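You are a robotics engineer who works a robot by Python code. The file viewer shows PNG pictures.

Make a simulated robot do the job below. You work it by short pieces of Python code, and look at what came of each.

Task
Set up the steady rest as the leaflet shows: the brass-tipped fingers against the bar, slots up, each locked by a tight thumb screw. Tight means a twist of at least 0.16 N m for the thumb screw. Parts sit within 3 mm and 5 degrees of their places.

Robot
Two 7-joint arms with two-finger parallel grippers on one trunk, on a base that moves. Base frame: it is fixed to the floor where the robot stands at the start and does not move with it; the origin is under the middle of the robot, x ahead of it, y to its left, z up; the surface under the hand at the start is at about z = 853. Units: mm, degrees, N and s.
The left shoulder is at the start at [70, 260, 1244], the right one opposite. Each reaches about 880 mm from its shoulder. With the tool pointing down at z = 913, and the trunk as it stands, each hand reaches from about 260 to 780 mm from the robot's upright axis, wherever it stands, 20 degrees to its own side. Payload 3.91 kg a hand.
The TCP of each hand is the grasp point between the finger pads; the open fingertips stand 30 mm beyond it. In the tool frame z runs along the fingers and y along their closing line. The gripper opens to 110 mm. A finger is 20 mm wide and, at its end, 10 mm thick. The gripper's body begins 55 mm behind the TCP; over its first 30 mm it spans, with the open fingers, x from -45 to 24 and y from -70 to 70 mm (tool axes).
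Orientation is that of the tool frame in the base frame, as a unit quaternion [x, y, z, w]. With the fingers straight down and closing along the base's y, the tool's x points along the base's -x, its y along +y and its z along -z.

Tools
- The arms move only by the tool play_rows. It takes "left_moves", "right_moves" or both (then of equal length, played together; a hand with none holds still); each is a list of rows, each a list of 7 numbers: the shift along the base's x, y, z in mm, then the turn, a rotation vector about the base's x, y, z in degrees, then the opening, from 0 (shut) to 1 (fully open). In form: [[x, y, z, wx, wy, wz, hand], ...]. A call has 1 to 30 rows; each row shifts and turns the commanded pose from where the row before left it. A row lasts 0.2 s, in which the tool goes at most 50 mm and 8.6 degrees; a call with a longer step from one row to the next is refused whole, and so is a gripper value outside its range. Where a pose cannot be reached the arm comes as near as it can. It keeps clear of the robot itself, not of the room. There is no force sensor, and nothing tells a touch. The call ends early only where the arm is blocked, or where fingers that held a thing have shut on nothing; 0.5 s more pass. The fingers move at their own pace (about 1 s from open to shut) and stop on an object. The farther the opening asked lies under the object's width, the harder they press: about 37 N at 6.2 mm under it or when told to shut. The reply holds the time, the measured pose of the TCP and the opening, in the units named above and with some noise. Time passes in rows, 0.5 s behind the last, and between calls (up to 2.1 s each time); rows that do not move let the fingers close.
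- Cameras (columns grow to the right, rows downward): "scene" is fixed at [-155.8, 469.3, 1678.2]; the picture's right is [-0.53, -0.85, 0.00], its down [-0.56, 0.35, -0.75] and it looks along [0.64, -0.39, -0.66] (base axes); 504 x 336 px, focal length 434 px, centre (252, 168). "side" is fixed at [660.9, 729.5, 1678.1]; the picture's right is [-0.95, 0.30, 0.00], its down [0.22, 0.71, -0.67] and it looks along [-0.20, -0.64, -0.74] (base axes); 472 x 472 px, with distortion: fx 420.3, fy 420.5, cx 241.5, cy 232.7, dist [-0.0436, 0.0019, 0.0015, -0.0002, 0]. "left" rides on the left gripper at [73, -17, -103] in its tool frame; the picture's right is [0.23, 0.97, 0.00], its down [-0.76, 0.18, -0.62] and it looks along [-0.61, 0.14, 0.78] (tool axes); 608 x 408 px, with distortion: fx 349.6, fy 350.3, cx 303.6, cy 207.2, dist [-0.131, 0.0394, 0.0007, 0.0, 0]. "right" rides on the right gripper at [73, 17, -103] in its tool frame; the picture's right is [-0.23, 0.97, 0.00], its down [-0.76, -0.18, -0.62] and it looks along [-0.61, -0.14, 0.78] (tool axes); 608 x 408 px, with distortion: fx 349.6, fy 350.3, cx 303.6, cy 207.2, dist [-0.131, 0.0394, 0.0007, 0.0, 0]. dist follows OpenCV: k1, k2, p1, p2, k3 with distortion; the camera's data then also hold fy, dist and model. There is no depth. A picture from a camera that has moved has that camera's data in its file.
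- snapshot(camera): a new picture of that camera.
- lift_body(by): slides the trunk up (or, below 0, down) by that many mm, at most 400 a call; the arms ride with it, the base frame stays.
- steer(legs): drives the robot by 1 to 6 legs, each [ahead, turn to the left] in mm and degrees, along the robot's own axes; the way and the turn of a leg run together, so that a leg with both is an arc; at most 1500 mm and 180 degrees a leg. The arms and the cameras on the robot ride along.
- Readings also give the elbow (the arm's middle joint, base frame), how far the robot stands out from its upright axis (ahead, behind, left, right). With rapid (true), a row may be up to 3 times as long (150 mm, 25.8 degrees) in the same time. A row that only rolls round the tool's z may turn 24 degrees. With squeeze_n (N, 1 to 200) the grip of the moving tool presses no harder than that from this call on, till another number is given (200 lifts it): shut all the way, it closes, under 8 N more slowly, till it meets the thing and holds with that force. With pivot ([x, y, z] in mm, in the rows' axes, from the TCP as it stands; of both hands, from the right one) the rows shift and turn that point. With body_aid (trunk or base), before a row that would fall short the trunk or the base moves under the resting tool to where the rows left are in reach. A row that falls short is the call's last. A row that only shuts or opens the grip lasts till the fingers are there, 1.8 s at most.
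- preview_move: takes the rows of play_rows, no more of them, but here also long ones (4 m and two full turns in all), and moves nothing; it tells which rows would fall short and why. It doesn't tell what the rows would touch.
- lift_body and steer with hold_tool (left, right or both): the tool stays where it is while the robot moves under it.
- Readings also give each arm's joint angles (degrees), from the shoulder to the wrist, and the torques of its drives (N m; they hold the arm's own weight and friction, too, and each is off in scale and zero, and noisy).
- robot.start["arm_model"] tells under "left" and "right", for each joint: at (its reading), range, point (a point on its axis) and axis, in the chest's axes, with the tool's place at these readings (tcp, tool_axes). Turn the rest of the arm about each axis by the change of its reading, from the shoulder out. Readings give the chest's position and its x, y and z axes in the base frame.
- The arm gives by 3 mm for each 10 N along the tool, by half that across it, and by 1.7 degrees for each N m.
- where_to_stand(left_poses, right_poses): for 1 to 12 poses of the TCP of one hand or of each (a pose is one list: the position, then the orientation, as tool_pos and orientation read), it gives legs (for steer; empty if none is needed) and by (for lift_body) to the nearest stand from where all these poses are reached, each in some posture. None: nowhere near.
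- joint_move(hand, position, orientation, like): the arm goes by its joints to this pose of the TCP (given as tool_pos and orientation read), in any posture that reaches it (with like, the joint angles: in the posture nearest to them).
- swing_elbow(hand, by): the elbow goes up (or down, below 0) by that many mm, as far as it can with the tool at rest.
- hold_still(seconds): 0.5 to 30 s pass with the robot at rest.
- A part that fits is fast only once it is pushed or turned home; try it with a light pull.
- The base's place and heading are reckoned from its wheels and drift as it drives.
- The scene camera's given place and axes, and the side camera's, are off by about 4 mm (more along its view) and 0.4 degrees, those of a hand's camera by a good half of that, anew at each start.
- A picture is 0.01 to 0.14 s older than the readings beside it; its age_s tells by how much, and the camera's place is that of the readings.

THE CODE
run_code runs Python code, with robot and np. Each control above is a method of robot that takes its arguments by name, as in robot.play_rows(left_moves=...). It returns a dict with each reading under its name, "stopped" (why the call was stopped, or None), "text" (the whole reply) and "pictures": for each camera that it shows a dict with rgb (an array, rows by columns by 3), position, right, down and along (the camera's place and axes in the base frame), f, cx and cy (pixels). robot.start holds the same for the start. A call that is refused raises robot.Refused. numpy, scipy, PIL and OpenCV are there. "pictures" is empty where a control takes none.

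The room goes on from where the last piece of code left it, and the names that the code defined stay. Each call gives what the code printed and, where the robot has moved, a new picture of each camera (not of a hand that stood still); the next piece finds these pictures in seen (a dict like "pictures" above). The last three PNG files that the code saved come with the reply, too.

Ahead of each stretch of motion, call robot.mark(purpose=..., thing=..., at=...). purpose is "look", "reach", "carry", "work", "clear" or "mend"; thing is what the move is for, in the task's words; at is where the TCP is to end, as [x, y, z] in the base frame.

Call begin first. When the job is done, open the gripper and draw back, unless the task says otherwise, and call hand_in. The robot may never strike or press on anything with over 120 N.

Request:
begin()

```text
The code runs in /workdir/runs/start0.
clock: 0.0
left_tool_pos: [365.7, 124.7, 1184.9]
left_orientation: [-0.001, 1.0, 0.0, 0.0]
left_opening: 109.8
left_joint angles: [127.2, 21.9, -89.8, 129.9, -76.9, 35.2, -157.7]
left_joint torques: [16.05, -0.19, 5.13, -3.85, -0.14, 0.12, -0.02]
left_elbow: [359.8, 373.8, 1461.3]
right_tool_pos: [482.3, -341.3, 1200.7]
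right_orientation: [0.0, 1.0, -0.001, 0.0]
right_opening: 110.0
right_joint angles: [-30.5, 146.7, 35.7, 108.2, -62.4, 39.9, 151.3]
right_joint torques: [15.94, 7.66, 5.21, -4.81, 0.15, 0.19, -0.01]
right_elbow: [258.1, -452.0, 1507.4]
trunk travel left (down, up): [-754.0, 186.0]
robot x, y, heading: [-1.7, -0.6, 0.3]
stands out: [535.0, 284.0, 435.0, 534.0]
chest position: [-0.4, 0.6, 1243.7]
chest axes: [[1.0, 0.0, -0.0002], [0.0, 1.0, 0.0001], [0.0002, -0.0001, 1.0]]
at 0 s; pictures: scene, right, left, side
```

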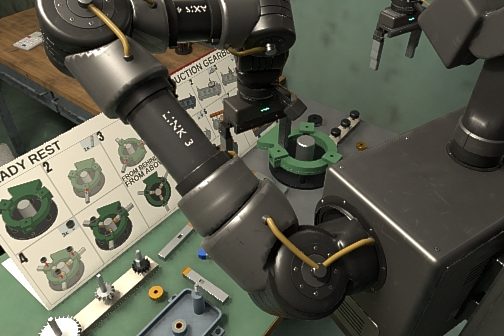

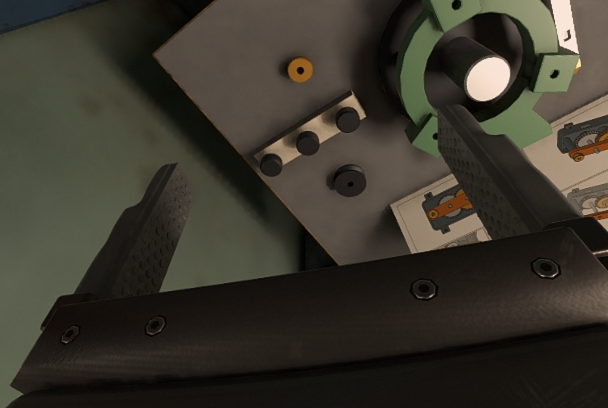

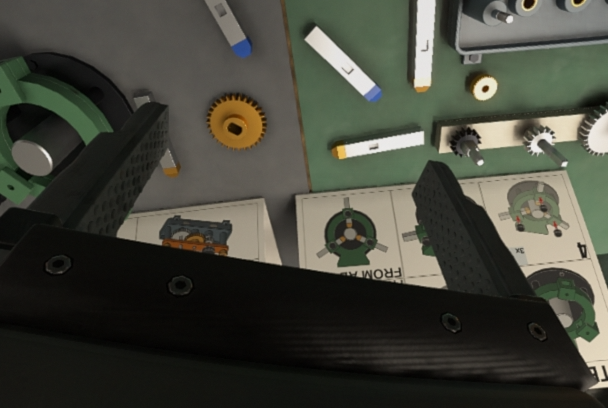

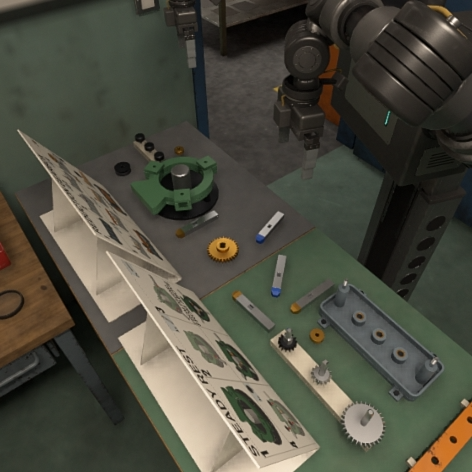

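```python
from PIL import Image
import cv2, json
print(robot.start.keys())
P=robot.start['pictures']
for k,p in P.items():
    print(k,{a:(b if a!='rgb' else b.shape) for a,b in p.items()})
print(robot.start['arm_model'])
def save(rgb,name,box=None,s=3):
    im=Image.fromarray(rgb)
    if box: im=im.crop(box)
    im=im.resize((int(im.width*s),int(im.height*s)),Image.BICUBIC)
    im.save(name)
save(P['scene']['rgb'],'a.png',(0,110,200,320),6)
save(P['side']['rgb'],'b.png',(90,110,350,350),5)
save(P['left']['rgb'],'c.png',None,2.5)
```

```text
dict_keys(['stopped', 'text', 'clock', 'left_tool_pos', 'left_orientation', 'left_opening', 'left_joint angles', 'left_joint torques', 'left_elbow', 'right_tool_pos', 'right_orientation', 'right_opening', 'right_joint angles', 'right_joint torques', 'right_elbow', 'trunk travel left (down, up)', 'robot x, y, heading', 'stands out', 'chest position', 'chest axes', 'pictures', 'arm_model'])
scene {'position': array([-155.8,  469.3, 1678.2]), 'right': array([-0.5254, -0.8509,  0.    ]), 'down': array([-0.5641,  0.3483, -0.7487]), 'along': array([ 0.637 , -0.3933, -0.6629]), 'f': 433.5, 'cx': 252.0, 'cy': 168.0, 'age_s': 0.029, 'rgb': (336, 504, 3)}
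right {'position': array([ 408.8, -323.1, 1303.3]), 'right': array([2.281e-01, 9.736e-01, 6.000e-04]), 'down': array([ 0.762 , -0.1789,  0.6224]), 'along': array([ 0.6061, -0.1415, -0.7827]), 'f': 349.6, 'cx': 303.6, 'cy': 207.2, 'fy': 350.3, 'dist': array([-0.131 ,  0.0394,  0.0007,  0.    ,  0.    ]), 'model': 'radial', 'age_s': 0.023, 'rgb': (408, 608, 3)}
left {'position': array([ 293.7,  108.5, 1288.7]), 'right': array([-0.2285,  0.9735, -0.0014]), 'down': array([0.7609, 0.1794, 0.6236]), 'along': array([ 0.6073,  0.1414, -0.7817]), 'f': 349.6, 'cx': 303.6, 'cy': 207.2, 'fy': 350.3, 'dist': array([-0.131 ,  0.0394,  0.0007,  0.    ,  0.    ]), 'model': 'radial', 'age_s': 0.02, 'rgb': (408, 608, 3)}
side {'position': array([ 660.9,  729.5, 1678.1]), 'right': array([-0.955 ,  0.2967,  0.    ]), 'down': array([ 0.2206,  0.7099, -0.6689]), 'along': array([-0.1985, -0.6388, -0.7434]), 'f': 420.3, 'cx': 241.5, 'cy': 232.7, 'fy': 420.5, 'dist': array([-0.0436,  0.0019,  0.0015, -0.0002,  0.    ]), 'model': 'radial', 'age_s': 0.03, 'rgb': (472, 472, 3)}
{'left': {'at': [127.23, 21.87, -89.85, 129.85, -76.89, 35.2, -157.71], 'range': [[-66.0, 170.0], [-23.0, 147.0], [-147.0, 147.0], [2.0, 144.0], [-84.0, 84.0], [-115.0, 115.0], [-172.0, 172.0]], 'point': [[69.8, 187.9, 0.1], [69.8, 260.2, 0.1], [153.7, 302.5, 63.8], [358.5, 372.5, 219.6], [324.6, 142.1, 194.6], [366.1, 125.2, 131.2], [366.1, 125.2, 76.2]], 'axis': [[0.0, -1.0, 0.0001], [-0.6052, 0.0001, 0.7961], [-0.7388, -0.3726, -0.5616], [0.6059, -0.0025, -0.7955], [-0.7562, 0.3087, -0.577], [0.378, 0.9258, -0.0002], [-0.0006, 0.0004, 1.0]], 'slides': [False, False, False, False, False, False, False], 'tcp': [366.2, 125.1, -58.8], 'tool_axes': [[-1.0, -0.0014, -0.0006], [-0.0014, 1.0, -0.0004], [0.0006, -0.0004, -1.0]]},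 'right': {'at': [-30.52, 146.68, 35.66, 108.21, -62.44, 39.88, 151.25], 'range': [[-66.0, 170.0], [-23.0, 147.0], [-147.0, 147.0], [2.0, 144.0], [-84.0, 84.0], [-115.0, 115.0], [-172.0, 172.0]], 'point': [[69.8, -187.7, 0.1], [69.8, -260.1, 0.1], [118.0, -322.4, 81.8], [257.1, -452.8, 268.3], [437.3, -317.0, 205.9], [480.9, -340.9, 146.4], [480.9, -340.9, 91.4]], 'axis': [[0.0, -1.0, 0.0001], [-0.8616, 0.0, 0.5076], [0.4242, -0.5493, 0.72], [-0.2757, 0.6789, 0.6804], [0.6725, -0.3695, 0.6412], [0.4813, 0.8765, 0.0003], [0.0002, 0.0003, -1.0]], 'slides': [False, False, False, False, False, False, False], 'tcp': [480.9, -340.9, -43.6], 'tool_axes': [[-1.0, 0.0004, -0.0002], [0.0004, 1.0, 0.0003], [0.0002, 0.0003, -1.0]]}}
at 0 s; pictures: a.png, b.png, c.png
```

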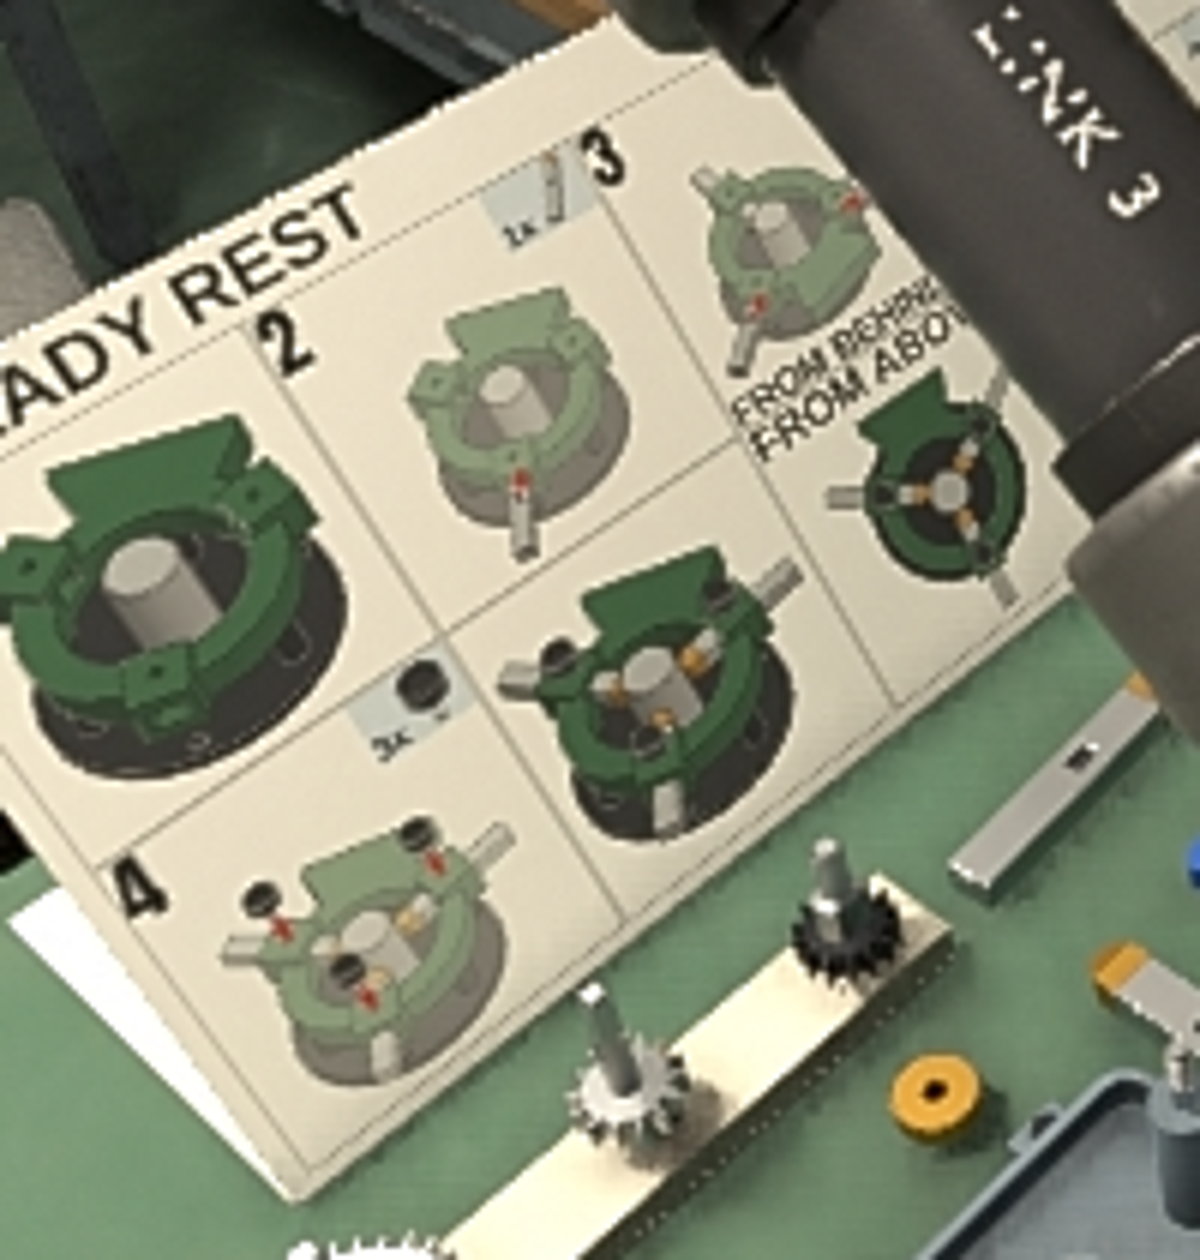

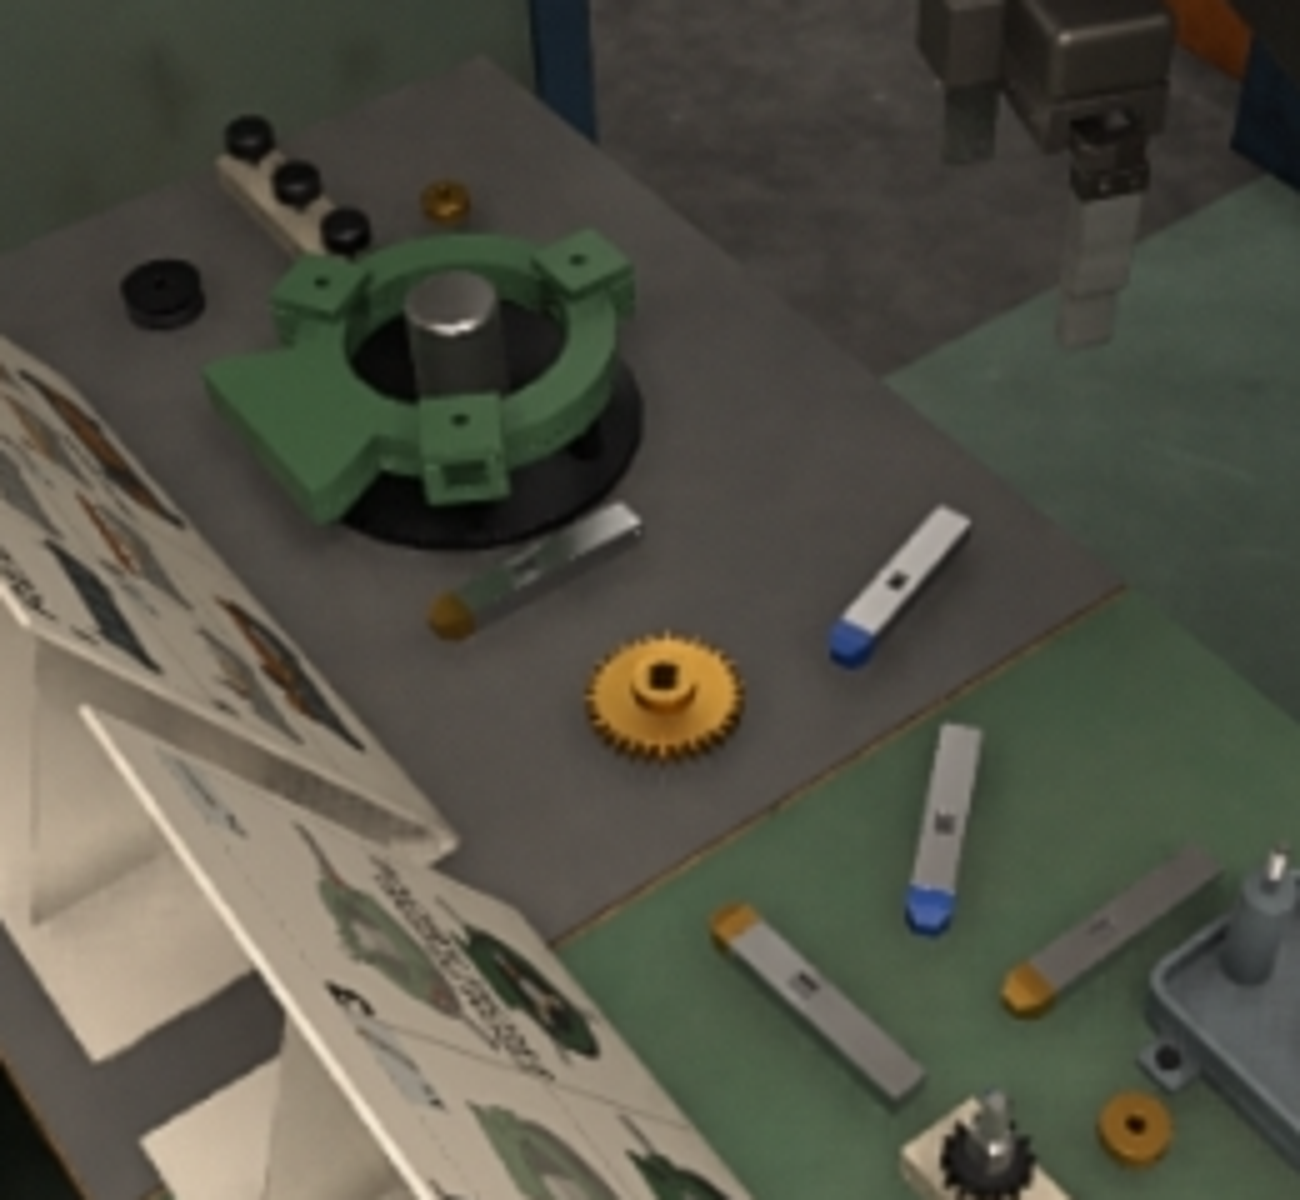

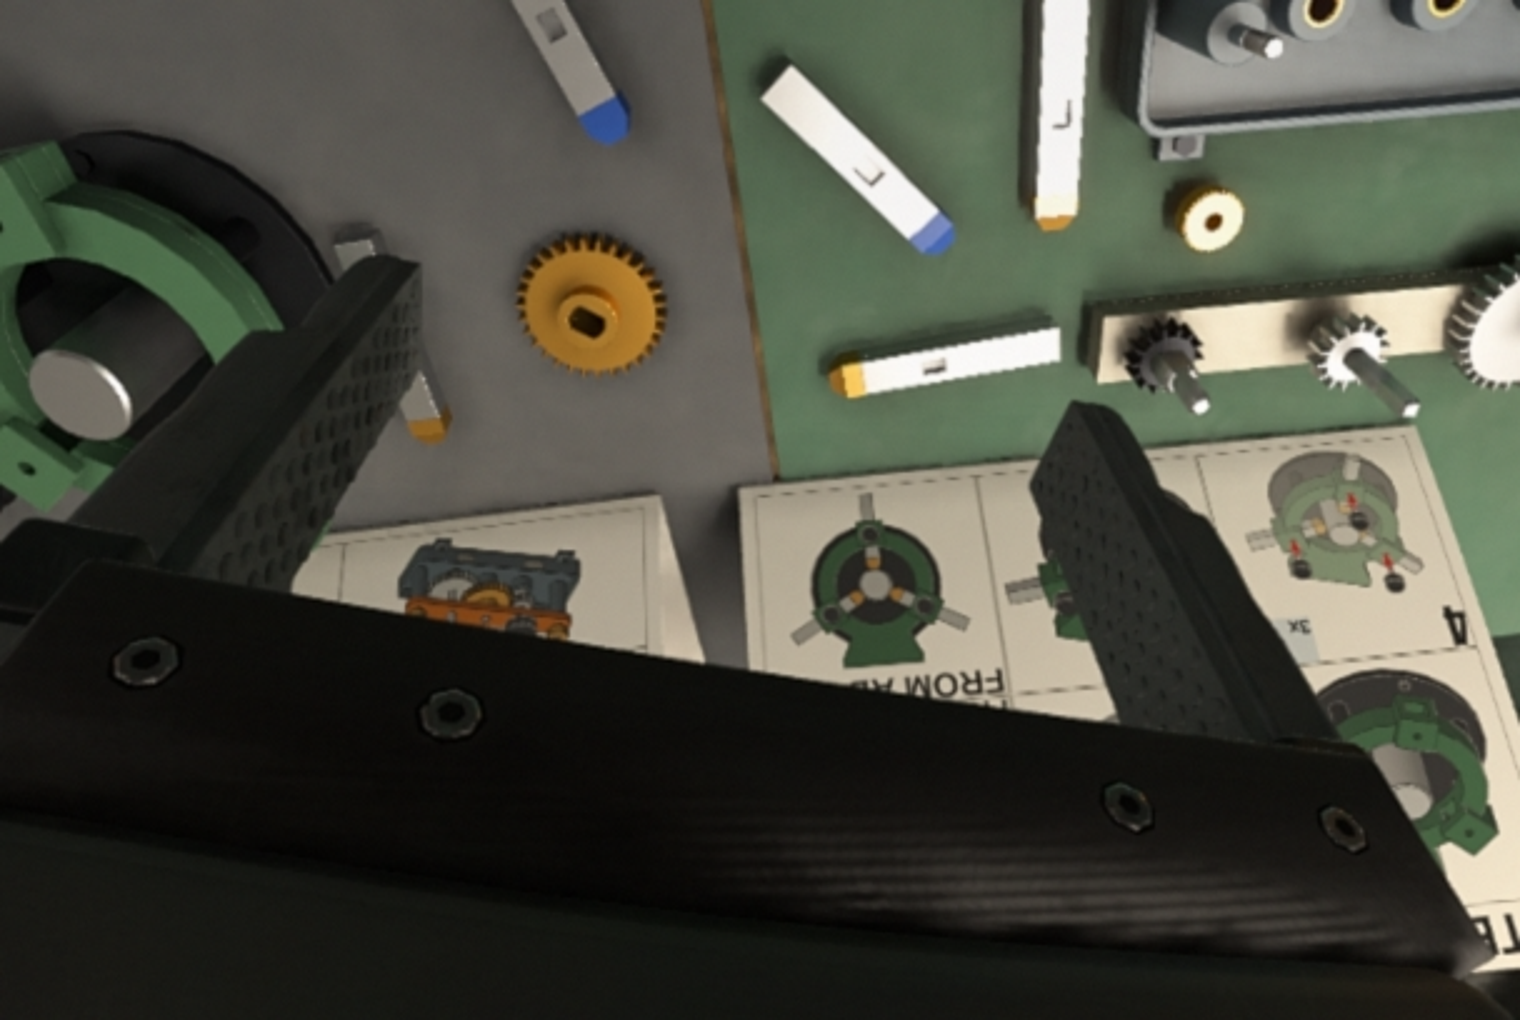

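```python
from scipy.spatial.transform import Rotation as Rot
def snap(cam,n=6):
    acc=None; ps=[]
    for i in range(n):
        r=robot.snapshot(camera=cam); p=r['pictures'][cam]; ps.append(p)
    q=dict(ps[-1]); q['rgb']=np.clip(np.mean([p['rgb'].astype(float) for p in ps],0)+.5,0,255).astype(np.uint8)
    for k in ['position','right','down','along']: q[k]=np.mean([p[k] for p in ps],0)
    return q
def KD(p):
    K=np.array([[p['f'],0,p['cx']],[0,p.get('fy',p['f']),p['cy']],[0,0,1.]])
    return K,np.array(p.get('dist',np.zeros(5)),float)
def RC(p):
    R=np.array([p['right'],p['down'],p['along']],float)
    u,s,vt=np.linalg.svd(R); return u@vt
def ray(p,uv):
    K,D=KD(p)
    n=cv2.undistortPointsIter(np.array([[uv]],float),K,D,None,None,(cv2.TERM_CRITERIA_COUNT+cv2.TERM_CRITERIA_EPS,50,1e-9))[0,0]
    d=RC(p).T@np.array([n[0],n[1],1.]); return np.array(p['position'],float),d/np.linalg.norm(d)
def onz(p,uv,z):
    o,d=ray(p,uv); return o+d*(z-o[2])/d[2]
def proj(p,X):
    K,D=KD(p); X=np.atleast_2d(np.array(X,float))
    c=(X-p['position'])@RC(p).T
    return cv2.projectPoints(c,np.zeros(3),np.zeros(3),K,D)[0][:,0]
def tri(obs):
    A=np.zeros((3,3));b=np.zeros(3);rs=[]
    for p,uv in obs:
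        o,d=ray(p,uv);M=np.eye(3)-np.outer(d,d);A+=M;b+=M@o;rs.append((o,M))
    X=np.linalg.solve(A,b); return X,[round(float(np.linalg.norm(M@(X-o))),1) for o,M in rs]
np.set_printoptions(precision=2,suppress=True,linewidth=150)
from PIL import ImageDraw
def zoom(p,name,box,s=6,gamma=1.0,pts=None,lines=None,step=10):
    rgb=p['rgb'] if isinstance(p,dict) else p
    rgb=(255*(rgb/255.)**gamma).astype(np.uint8)
    im=Image.fromarray(rgb).crop(box); im=im.resize((int(im.width*s),int(im.height*s)),Image.BICUBIC)
    d=ImageDraw.Draw(im)
    T=lambda u,v:((u-box[0]+.5)*s,(v-box[1]+.5)*s)
    for u in range((box[0]//step+1)*step,box[2],step):
        x=T(u,0)[0]; d.line([(x,0),(x,7)],fill='yellow'); d.text((x-8,8),str(u),fill='yellow')
    for v in range((box[1]//step+1)*step,box[3],step):
        y=T(0,v)[1]; d.line([(0,y),(7,y)],fill='yellow'); d.text((9,y-5),str(v),fill='yellow')
    if pts is not None:
        for u,v in pts:
            x,y=T(u,v); d.ellipse([x-2,y-2,x+2,y+2],outline='red')
    if lines is not None:
        for L in lines:
            d.line([T(u,v) for u,v in L],fill='red')
    im.save(name)
S0={c:snap(c,8) for c in ['scene','side','left','right']}
r=robot.snapshot(camera='scene'); print(r['text'])
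zoom(S0['right'],'a.png',(380,0,608,180),6,.7)
zoom(S0['scene'],'b.png',(245,95,375,200),10,.7)
zoom(S0['side'],'c.png',(110,125,235,245),10,.7)
```

```text
taken
at 0 s; pictures: a.png, b.png, c.png
```

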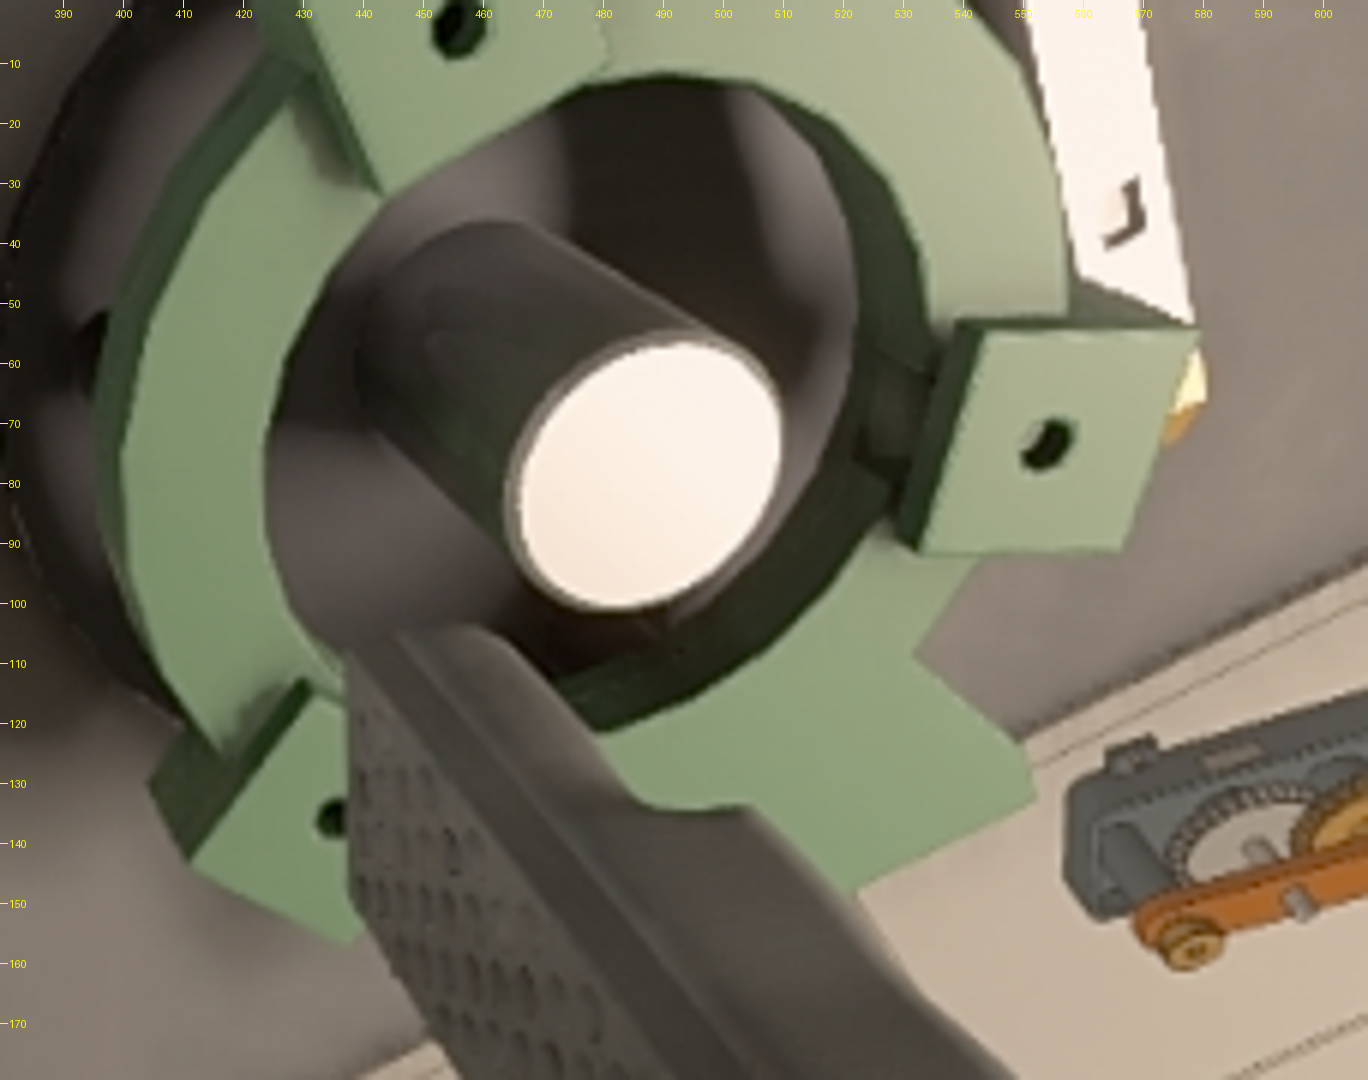

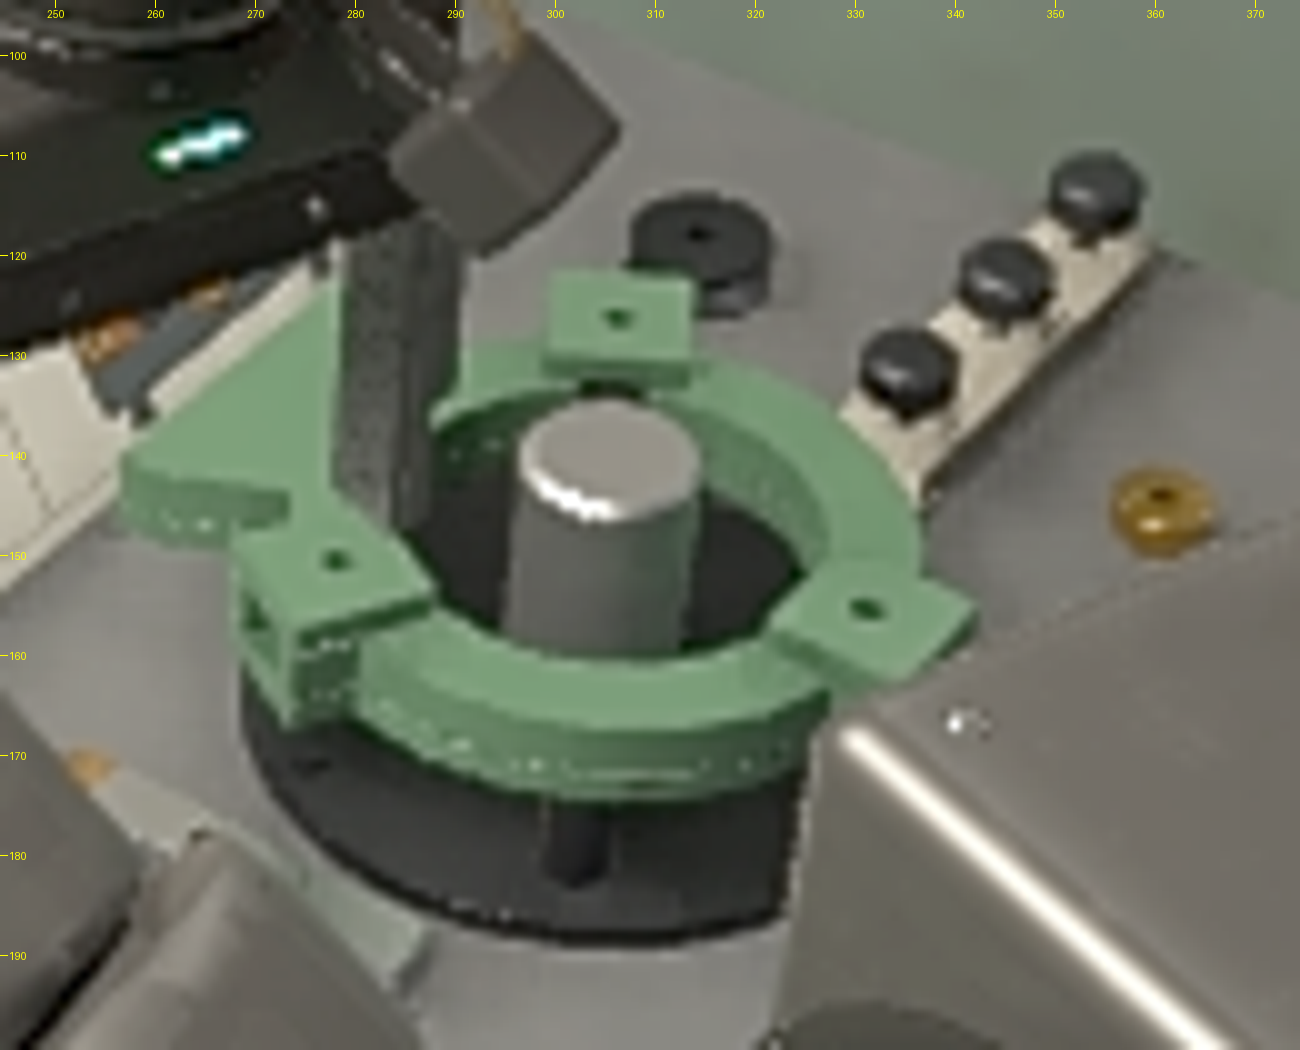

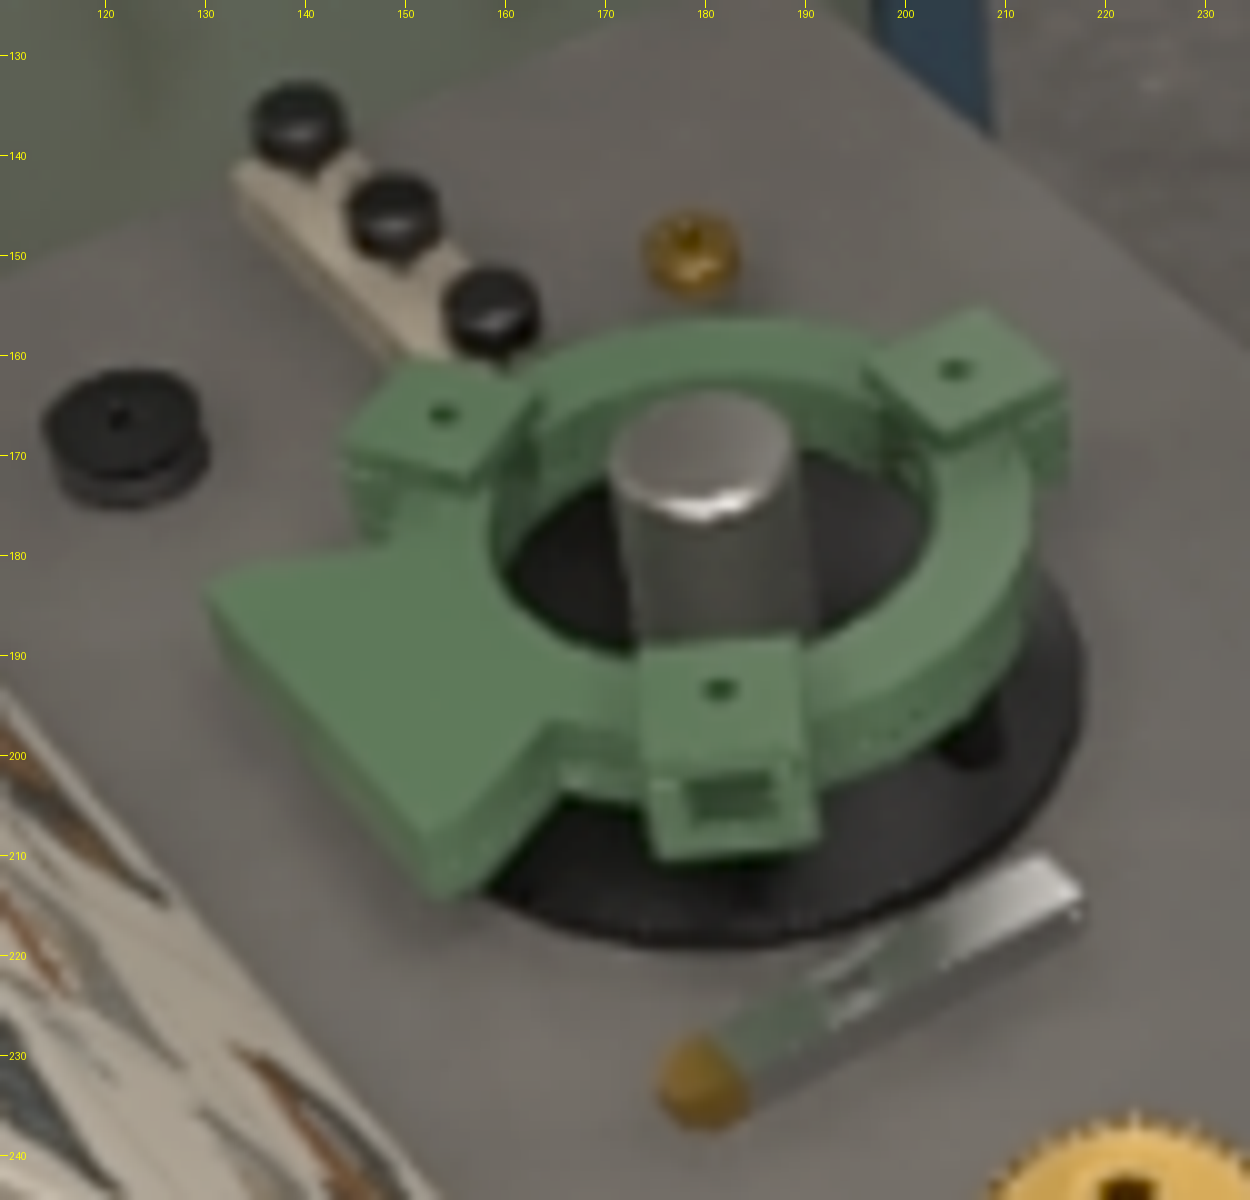

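```python
sc,sd,L0,R0=S0['scene'],S0['side'],S0['left'],S0['right']
print('A near',tri([(sc,(331,155.4)),(sd,(205,161.4)),(R0,(455.8,4.5))]))
print('B left',tri([(sc,(278,150.5)),(sd,(181.4,193.4)),(R0,(554,73.3))]))
print('C right',tri([(sc,(306.2,126.3)),(sd,(153.8,165.9)),(R0,(435.5,135.8))]))
print('bar',tri([(sc,(305.4,139.8)),(sd,(179.6,169.6)),(R0,(487.8,78.6)),(L0,(31.5,157.5))]))
zoom(L0,'a.png',(0,40,200,220),7,.7)
zoom(L0,'b.png',(290,0,480,180),7,1)
zoom(R0,'c.png',(240,45,400,205),8,.6)
```

```text
A near (array([ 485.67, -185.39,  937.74]), [9.2, 6.3, 5.2])
B left (array([575.23, -75.  , 938.34]), [8.9, 6.4, 5.4])
C right (array([ 625.51, -208.62,  937.79]), [9.5, 6.4, 5.4])
bar (array([ 560.42, -158.14,  951.06]), [11.6, 3.8, 3.2, 6.3])
at 0 s; pictures: a.png, b.png, c.png
```

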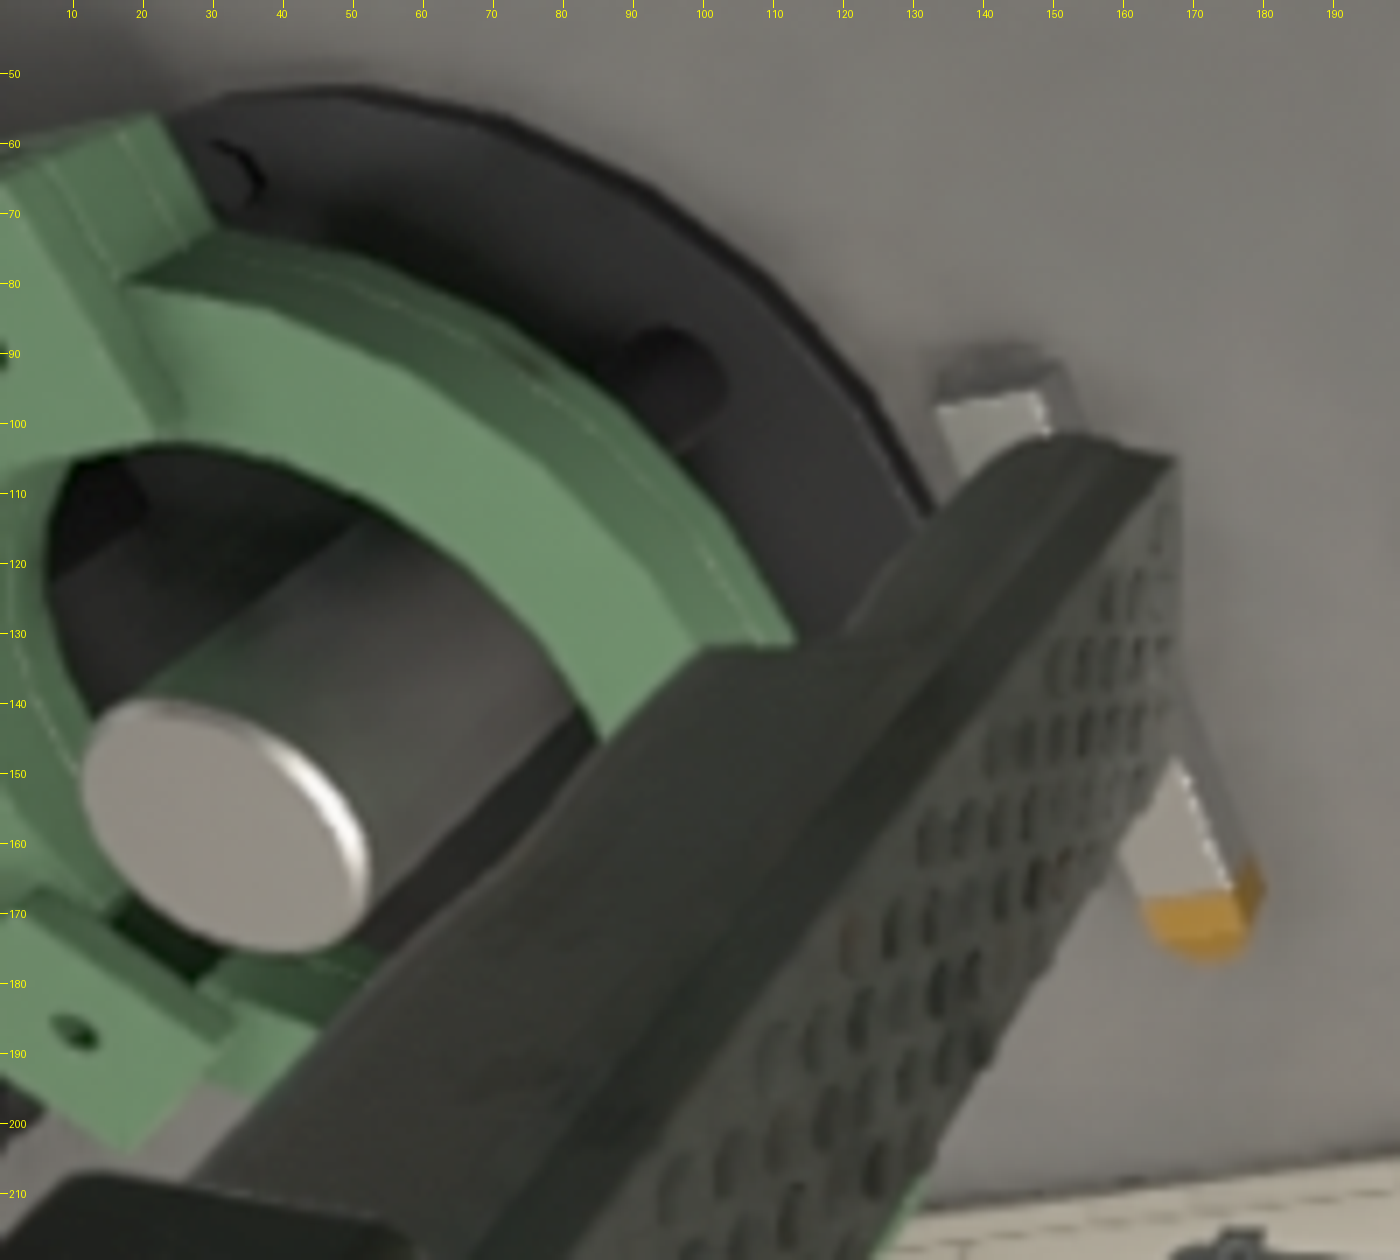

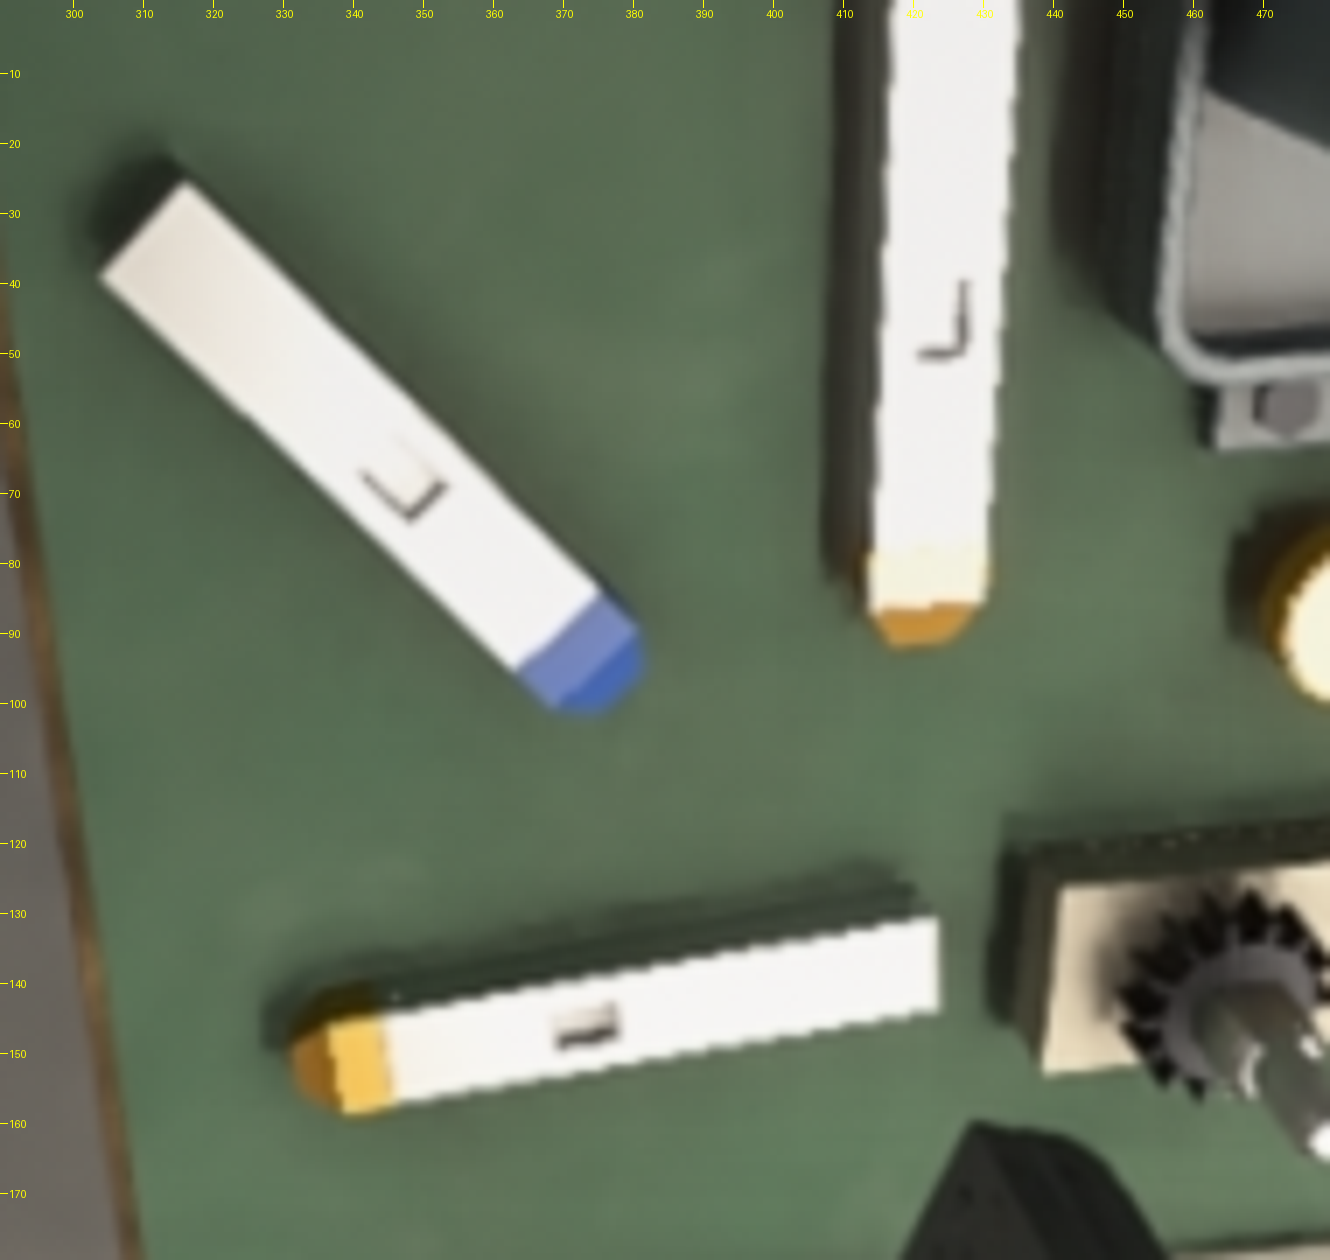

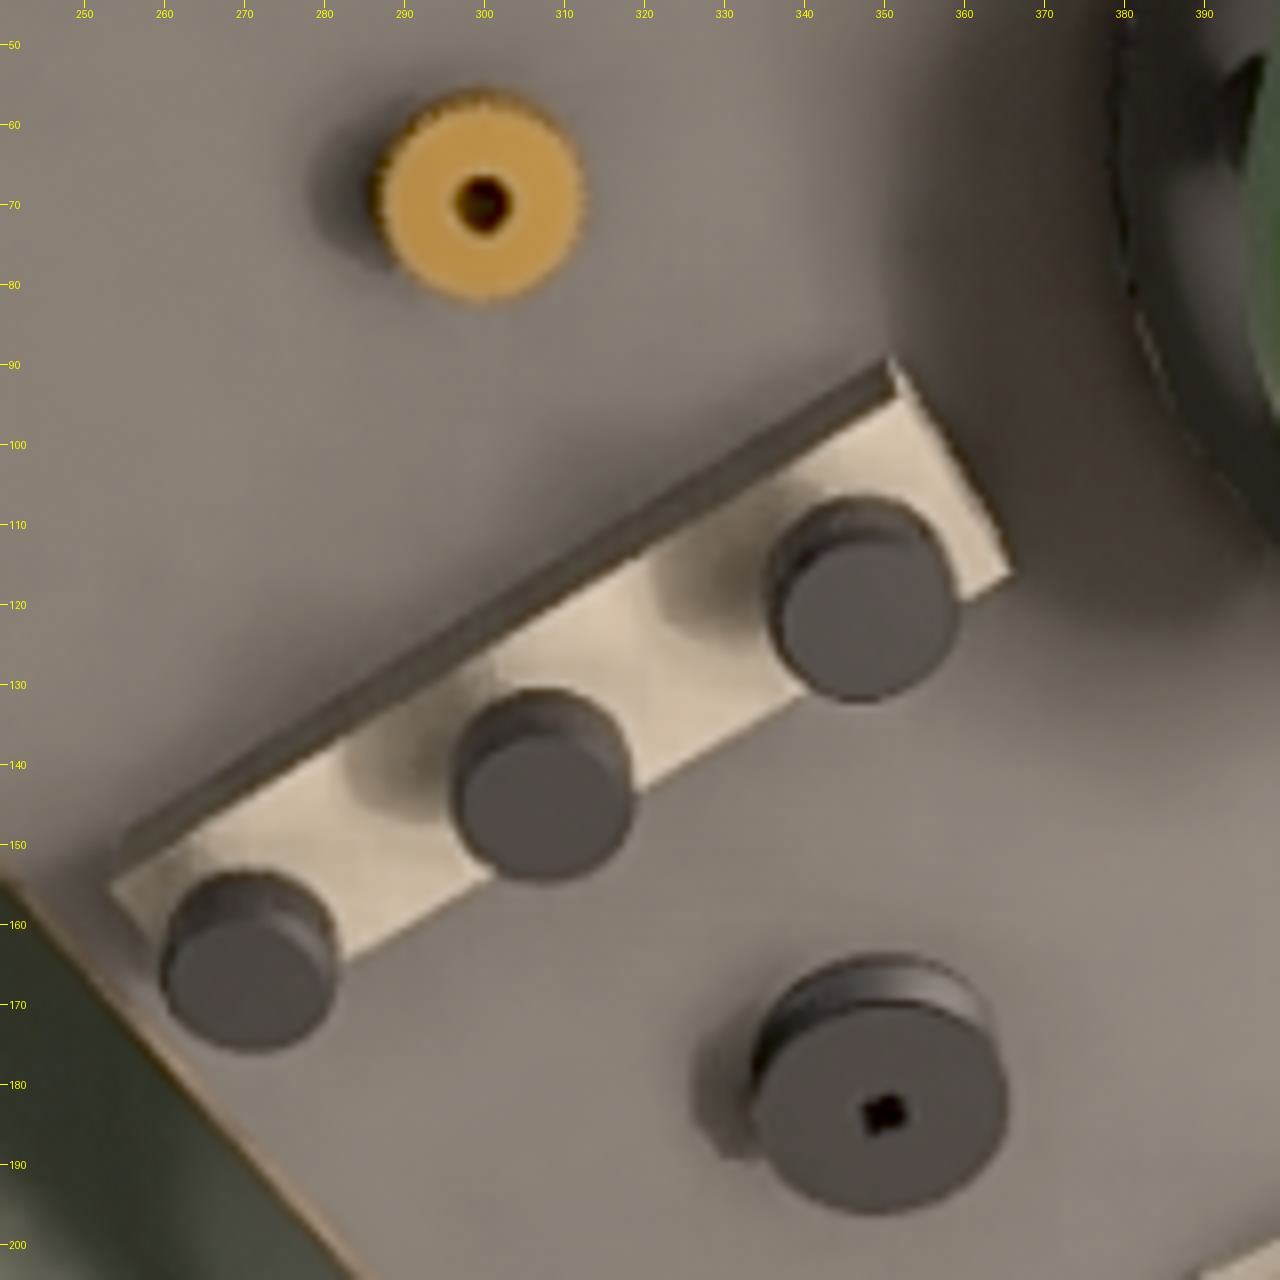

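```python
zoom(sd,'a.png',(200,200,350,350),9,.8)
zoom(sc,'b.png',(120,210,250,336),10,.8)
zoom(L0,'c.png',(180,0,530,180),4,.8)
```

```text
at 0 s; pictures: a.png, b.png, c.png
```

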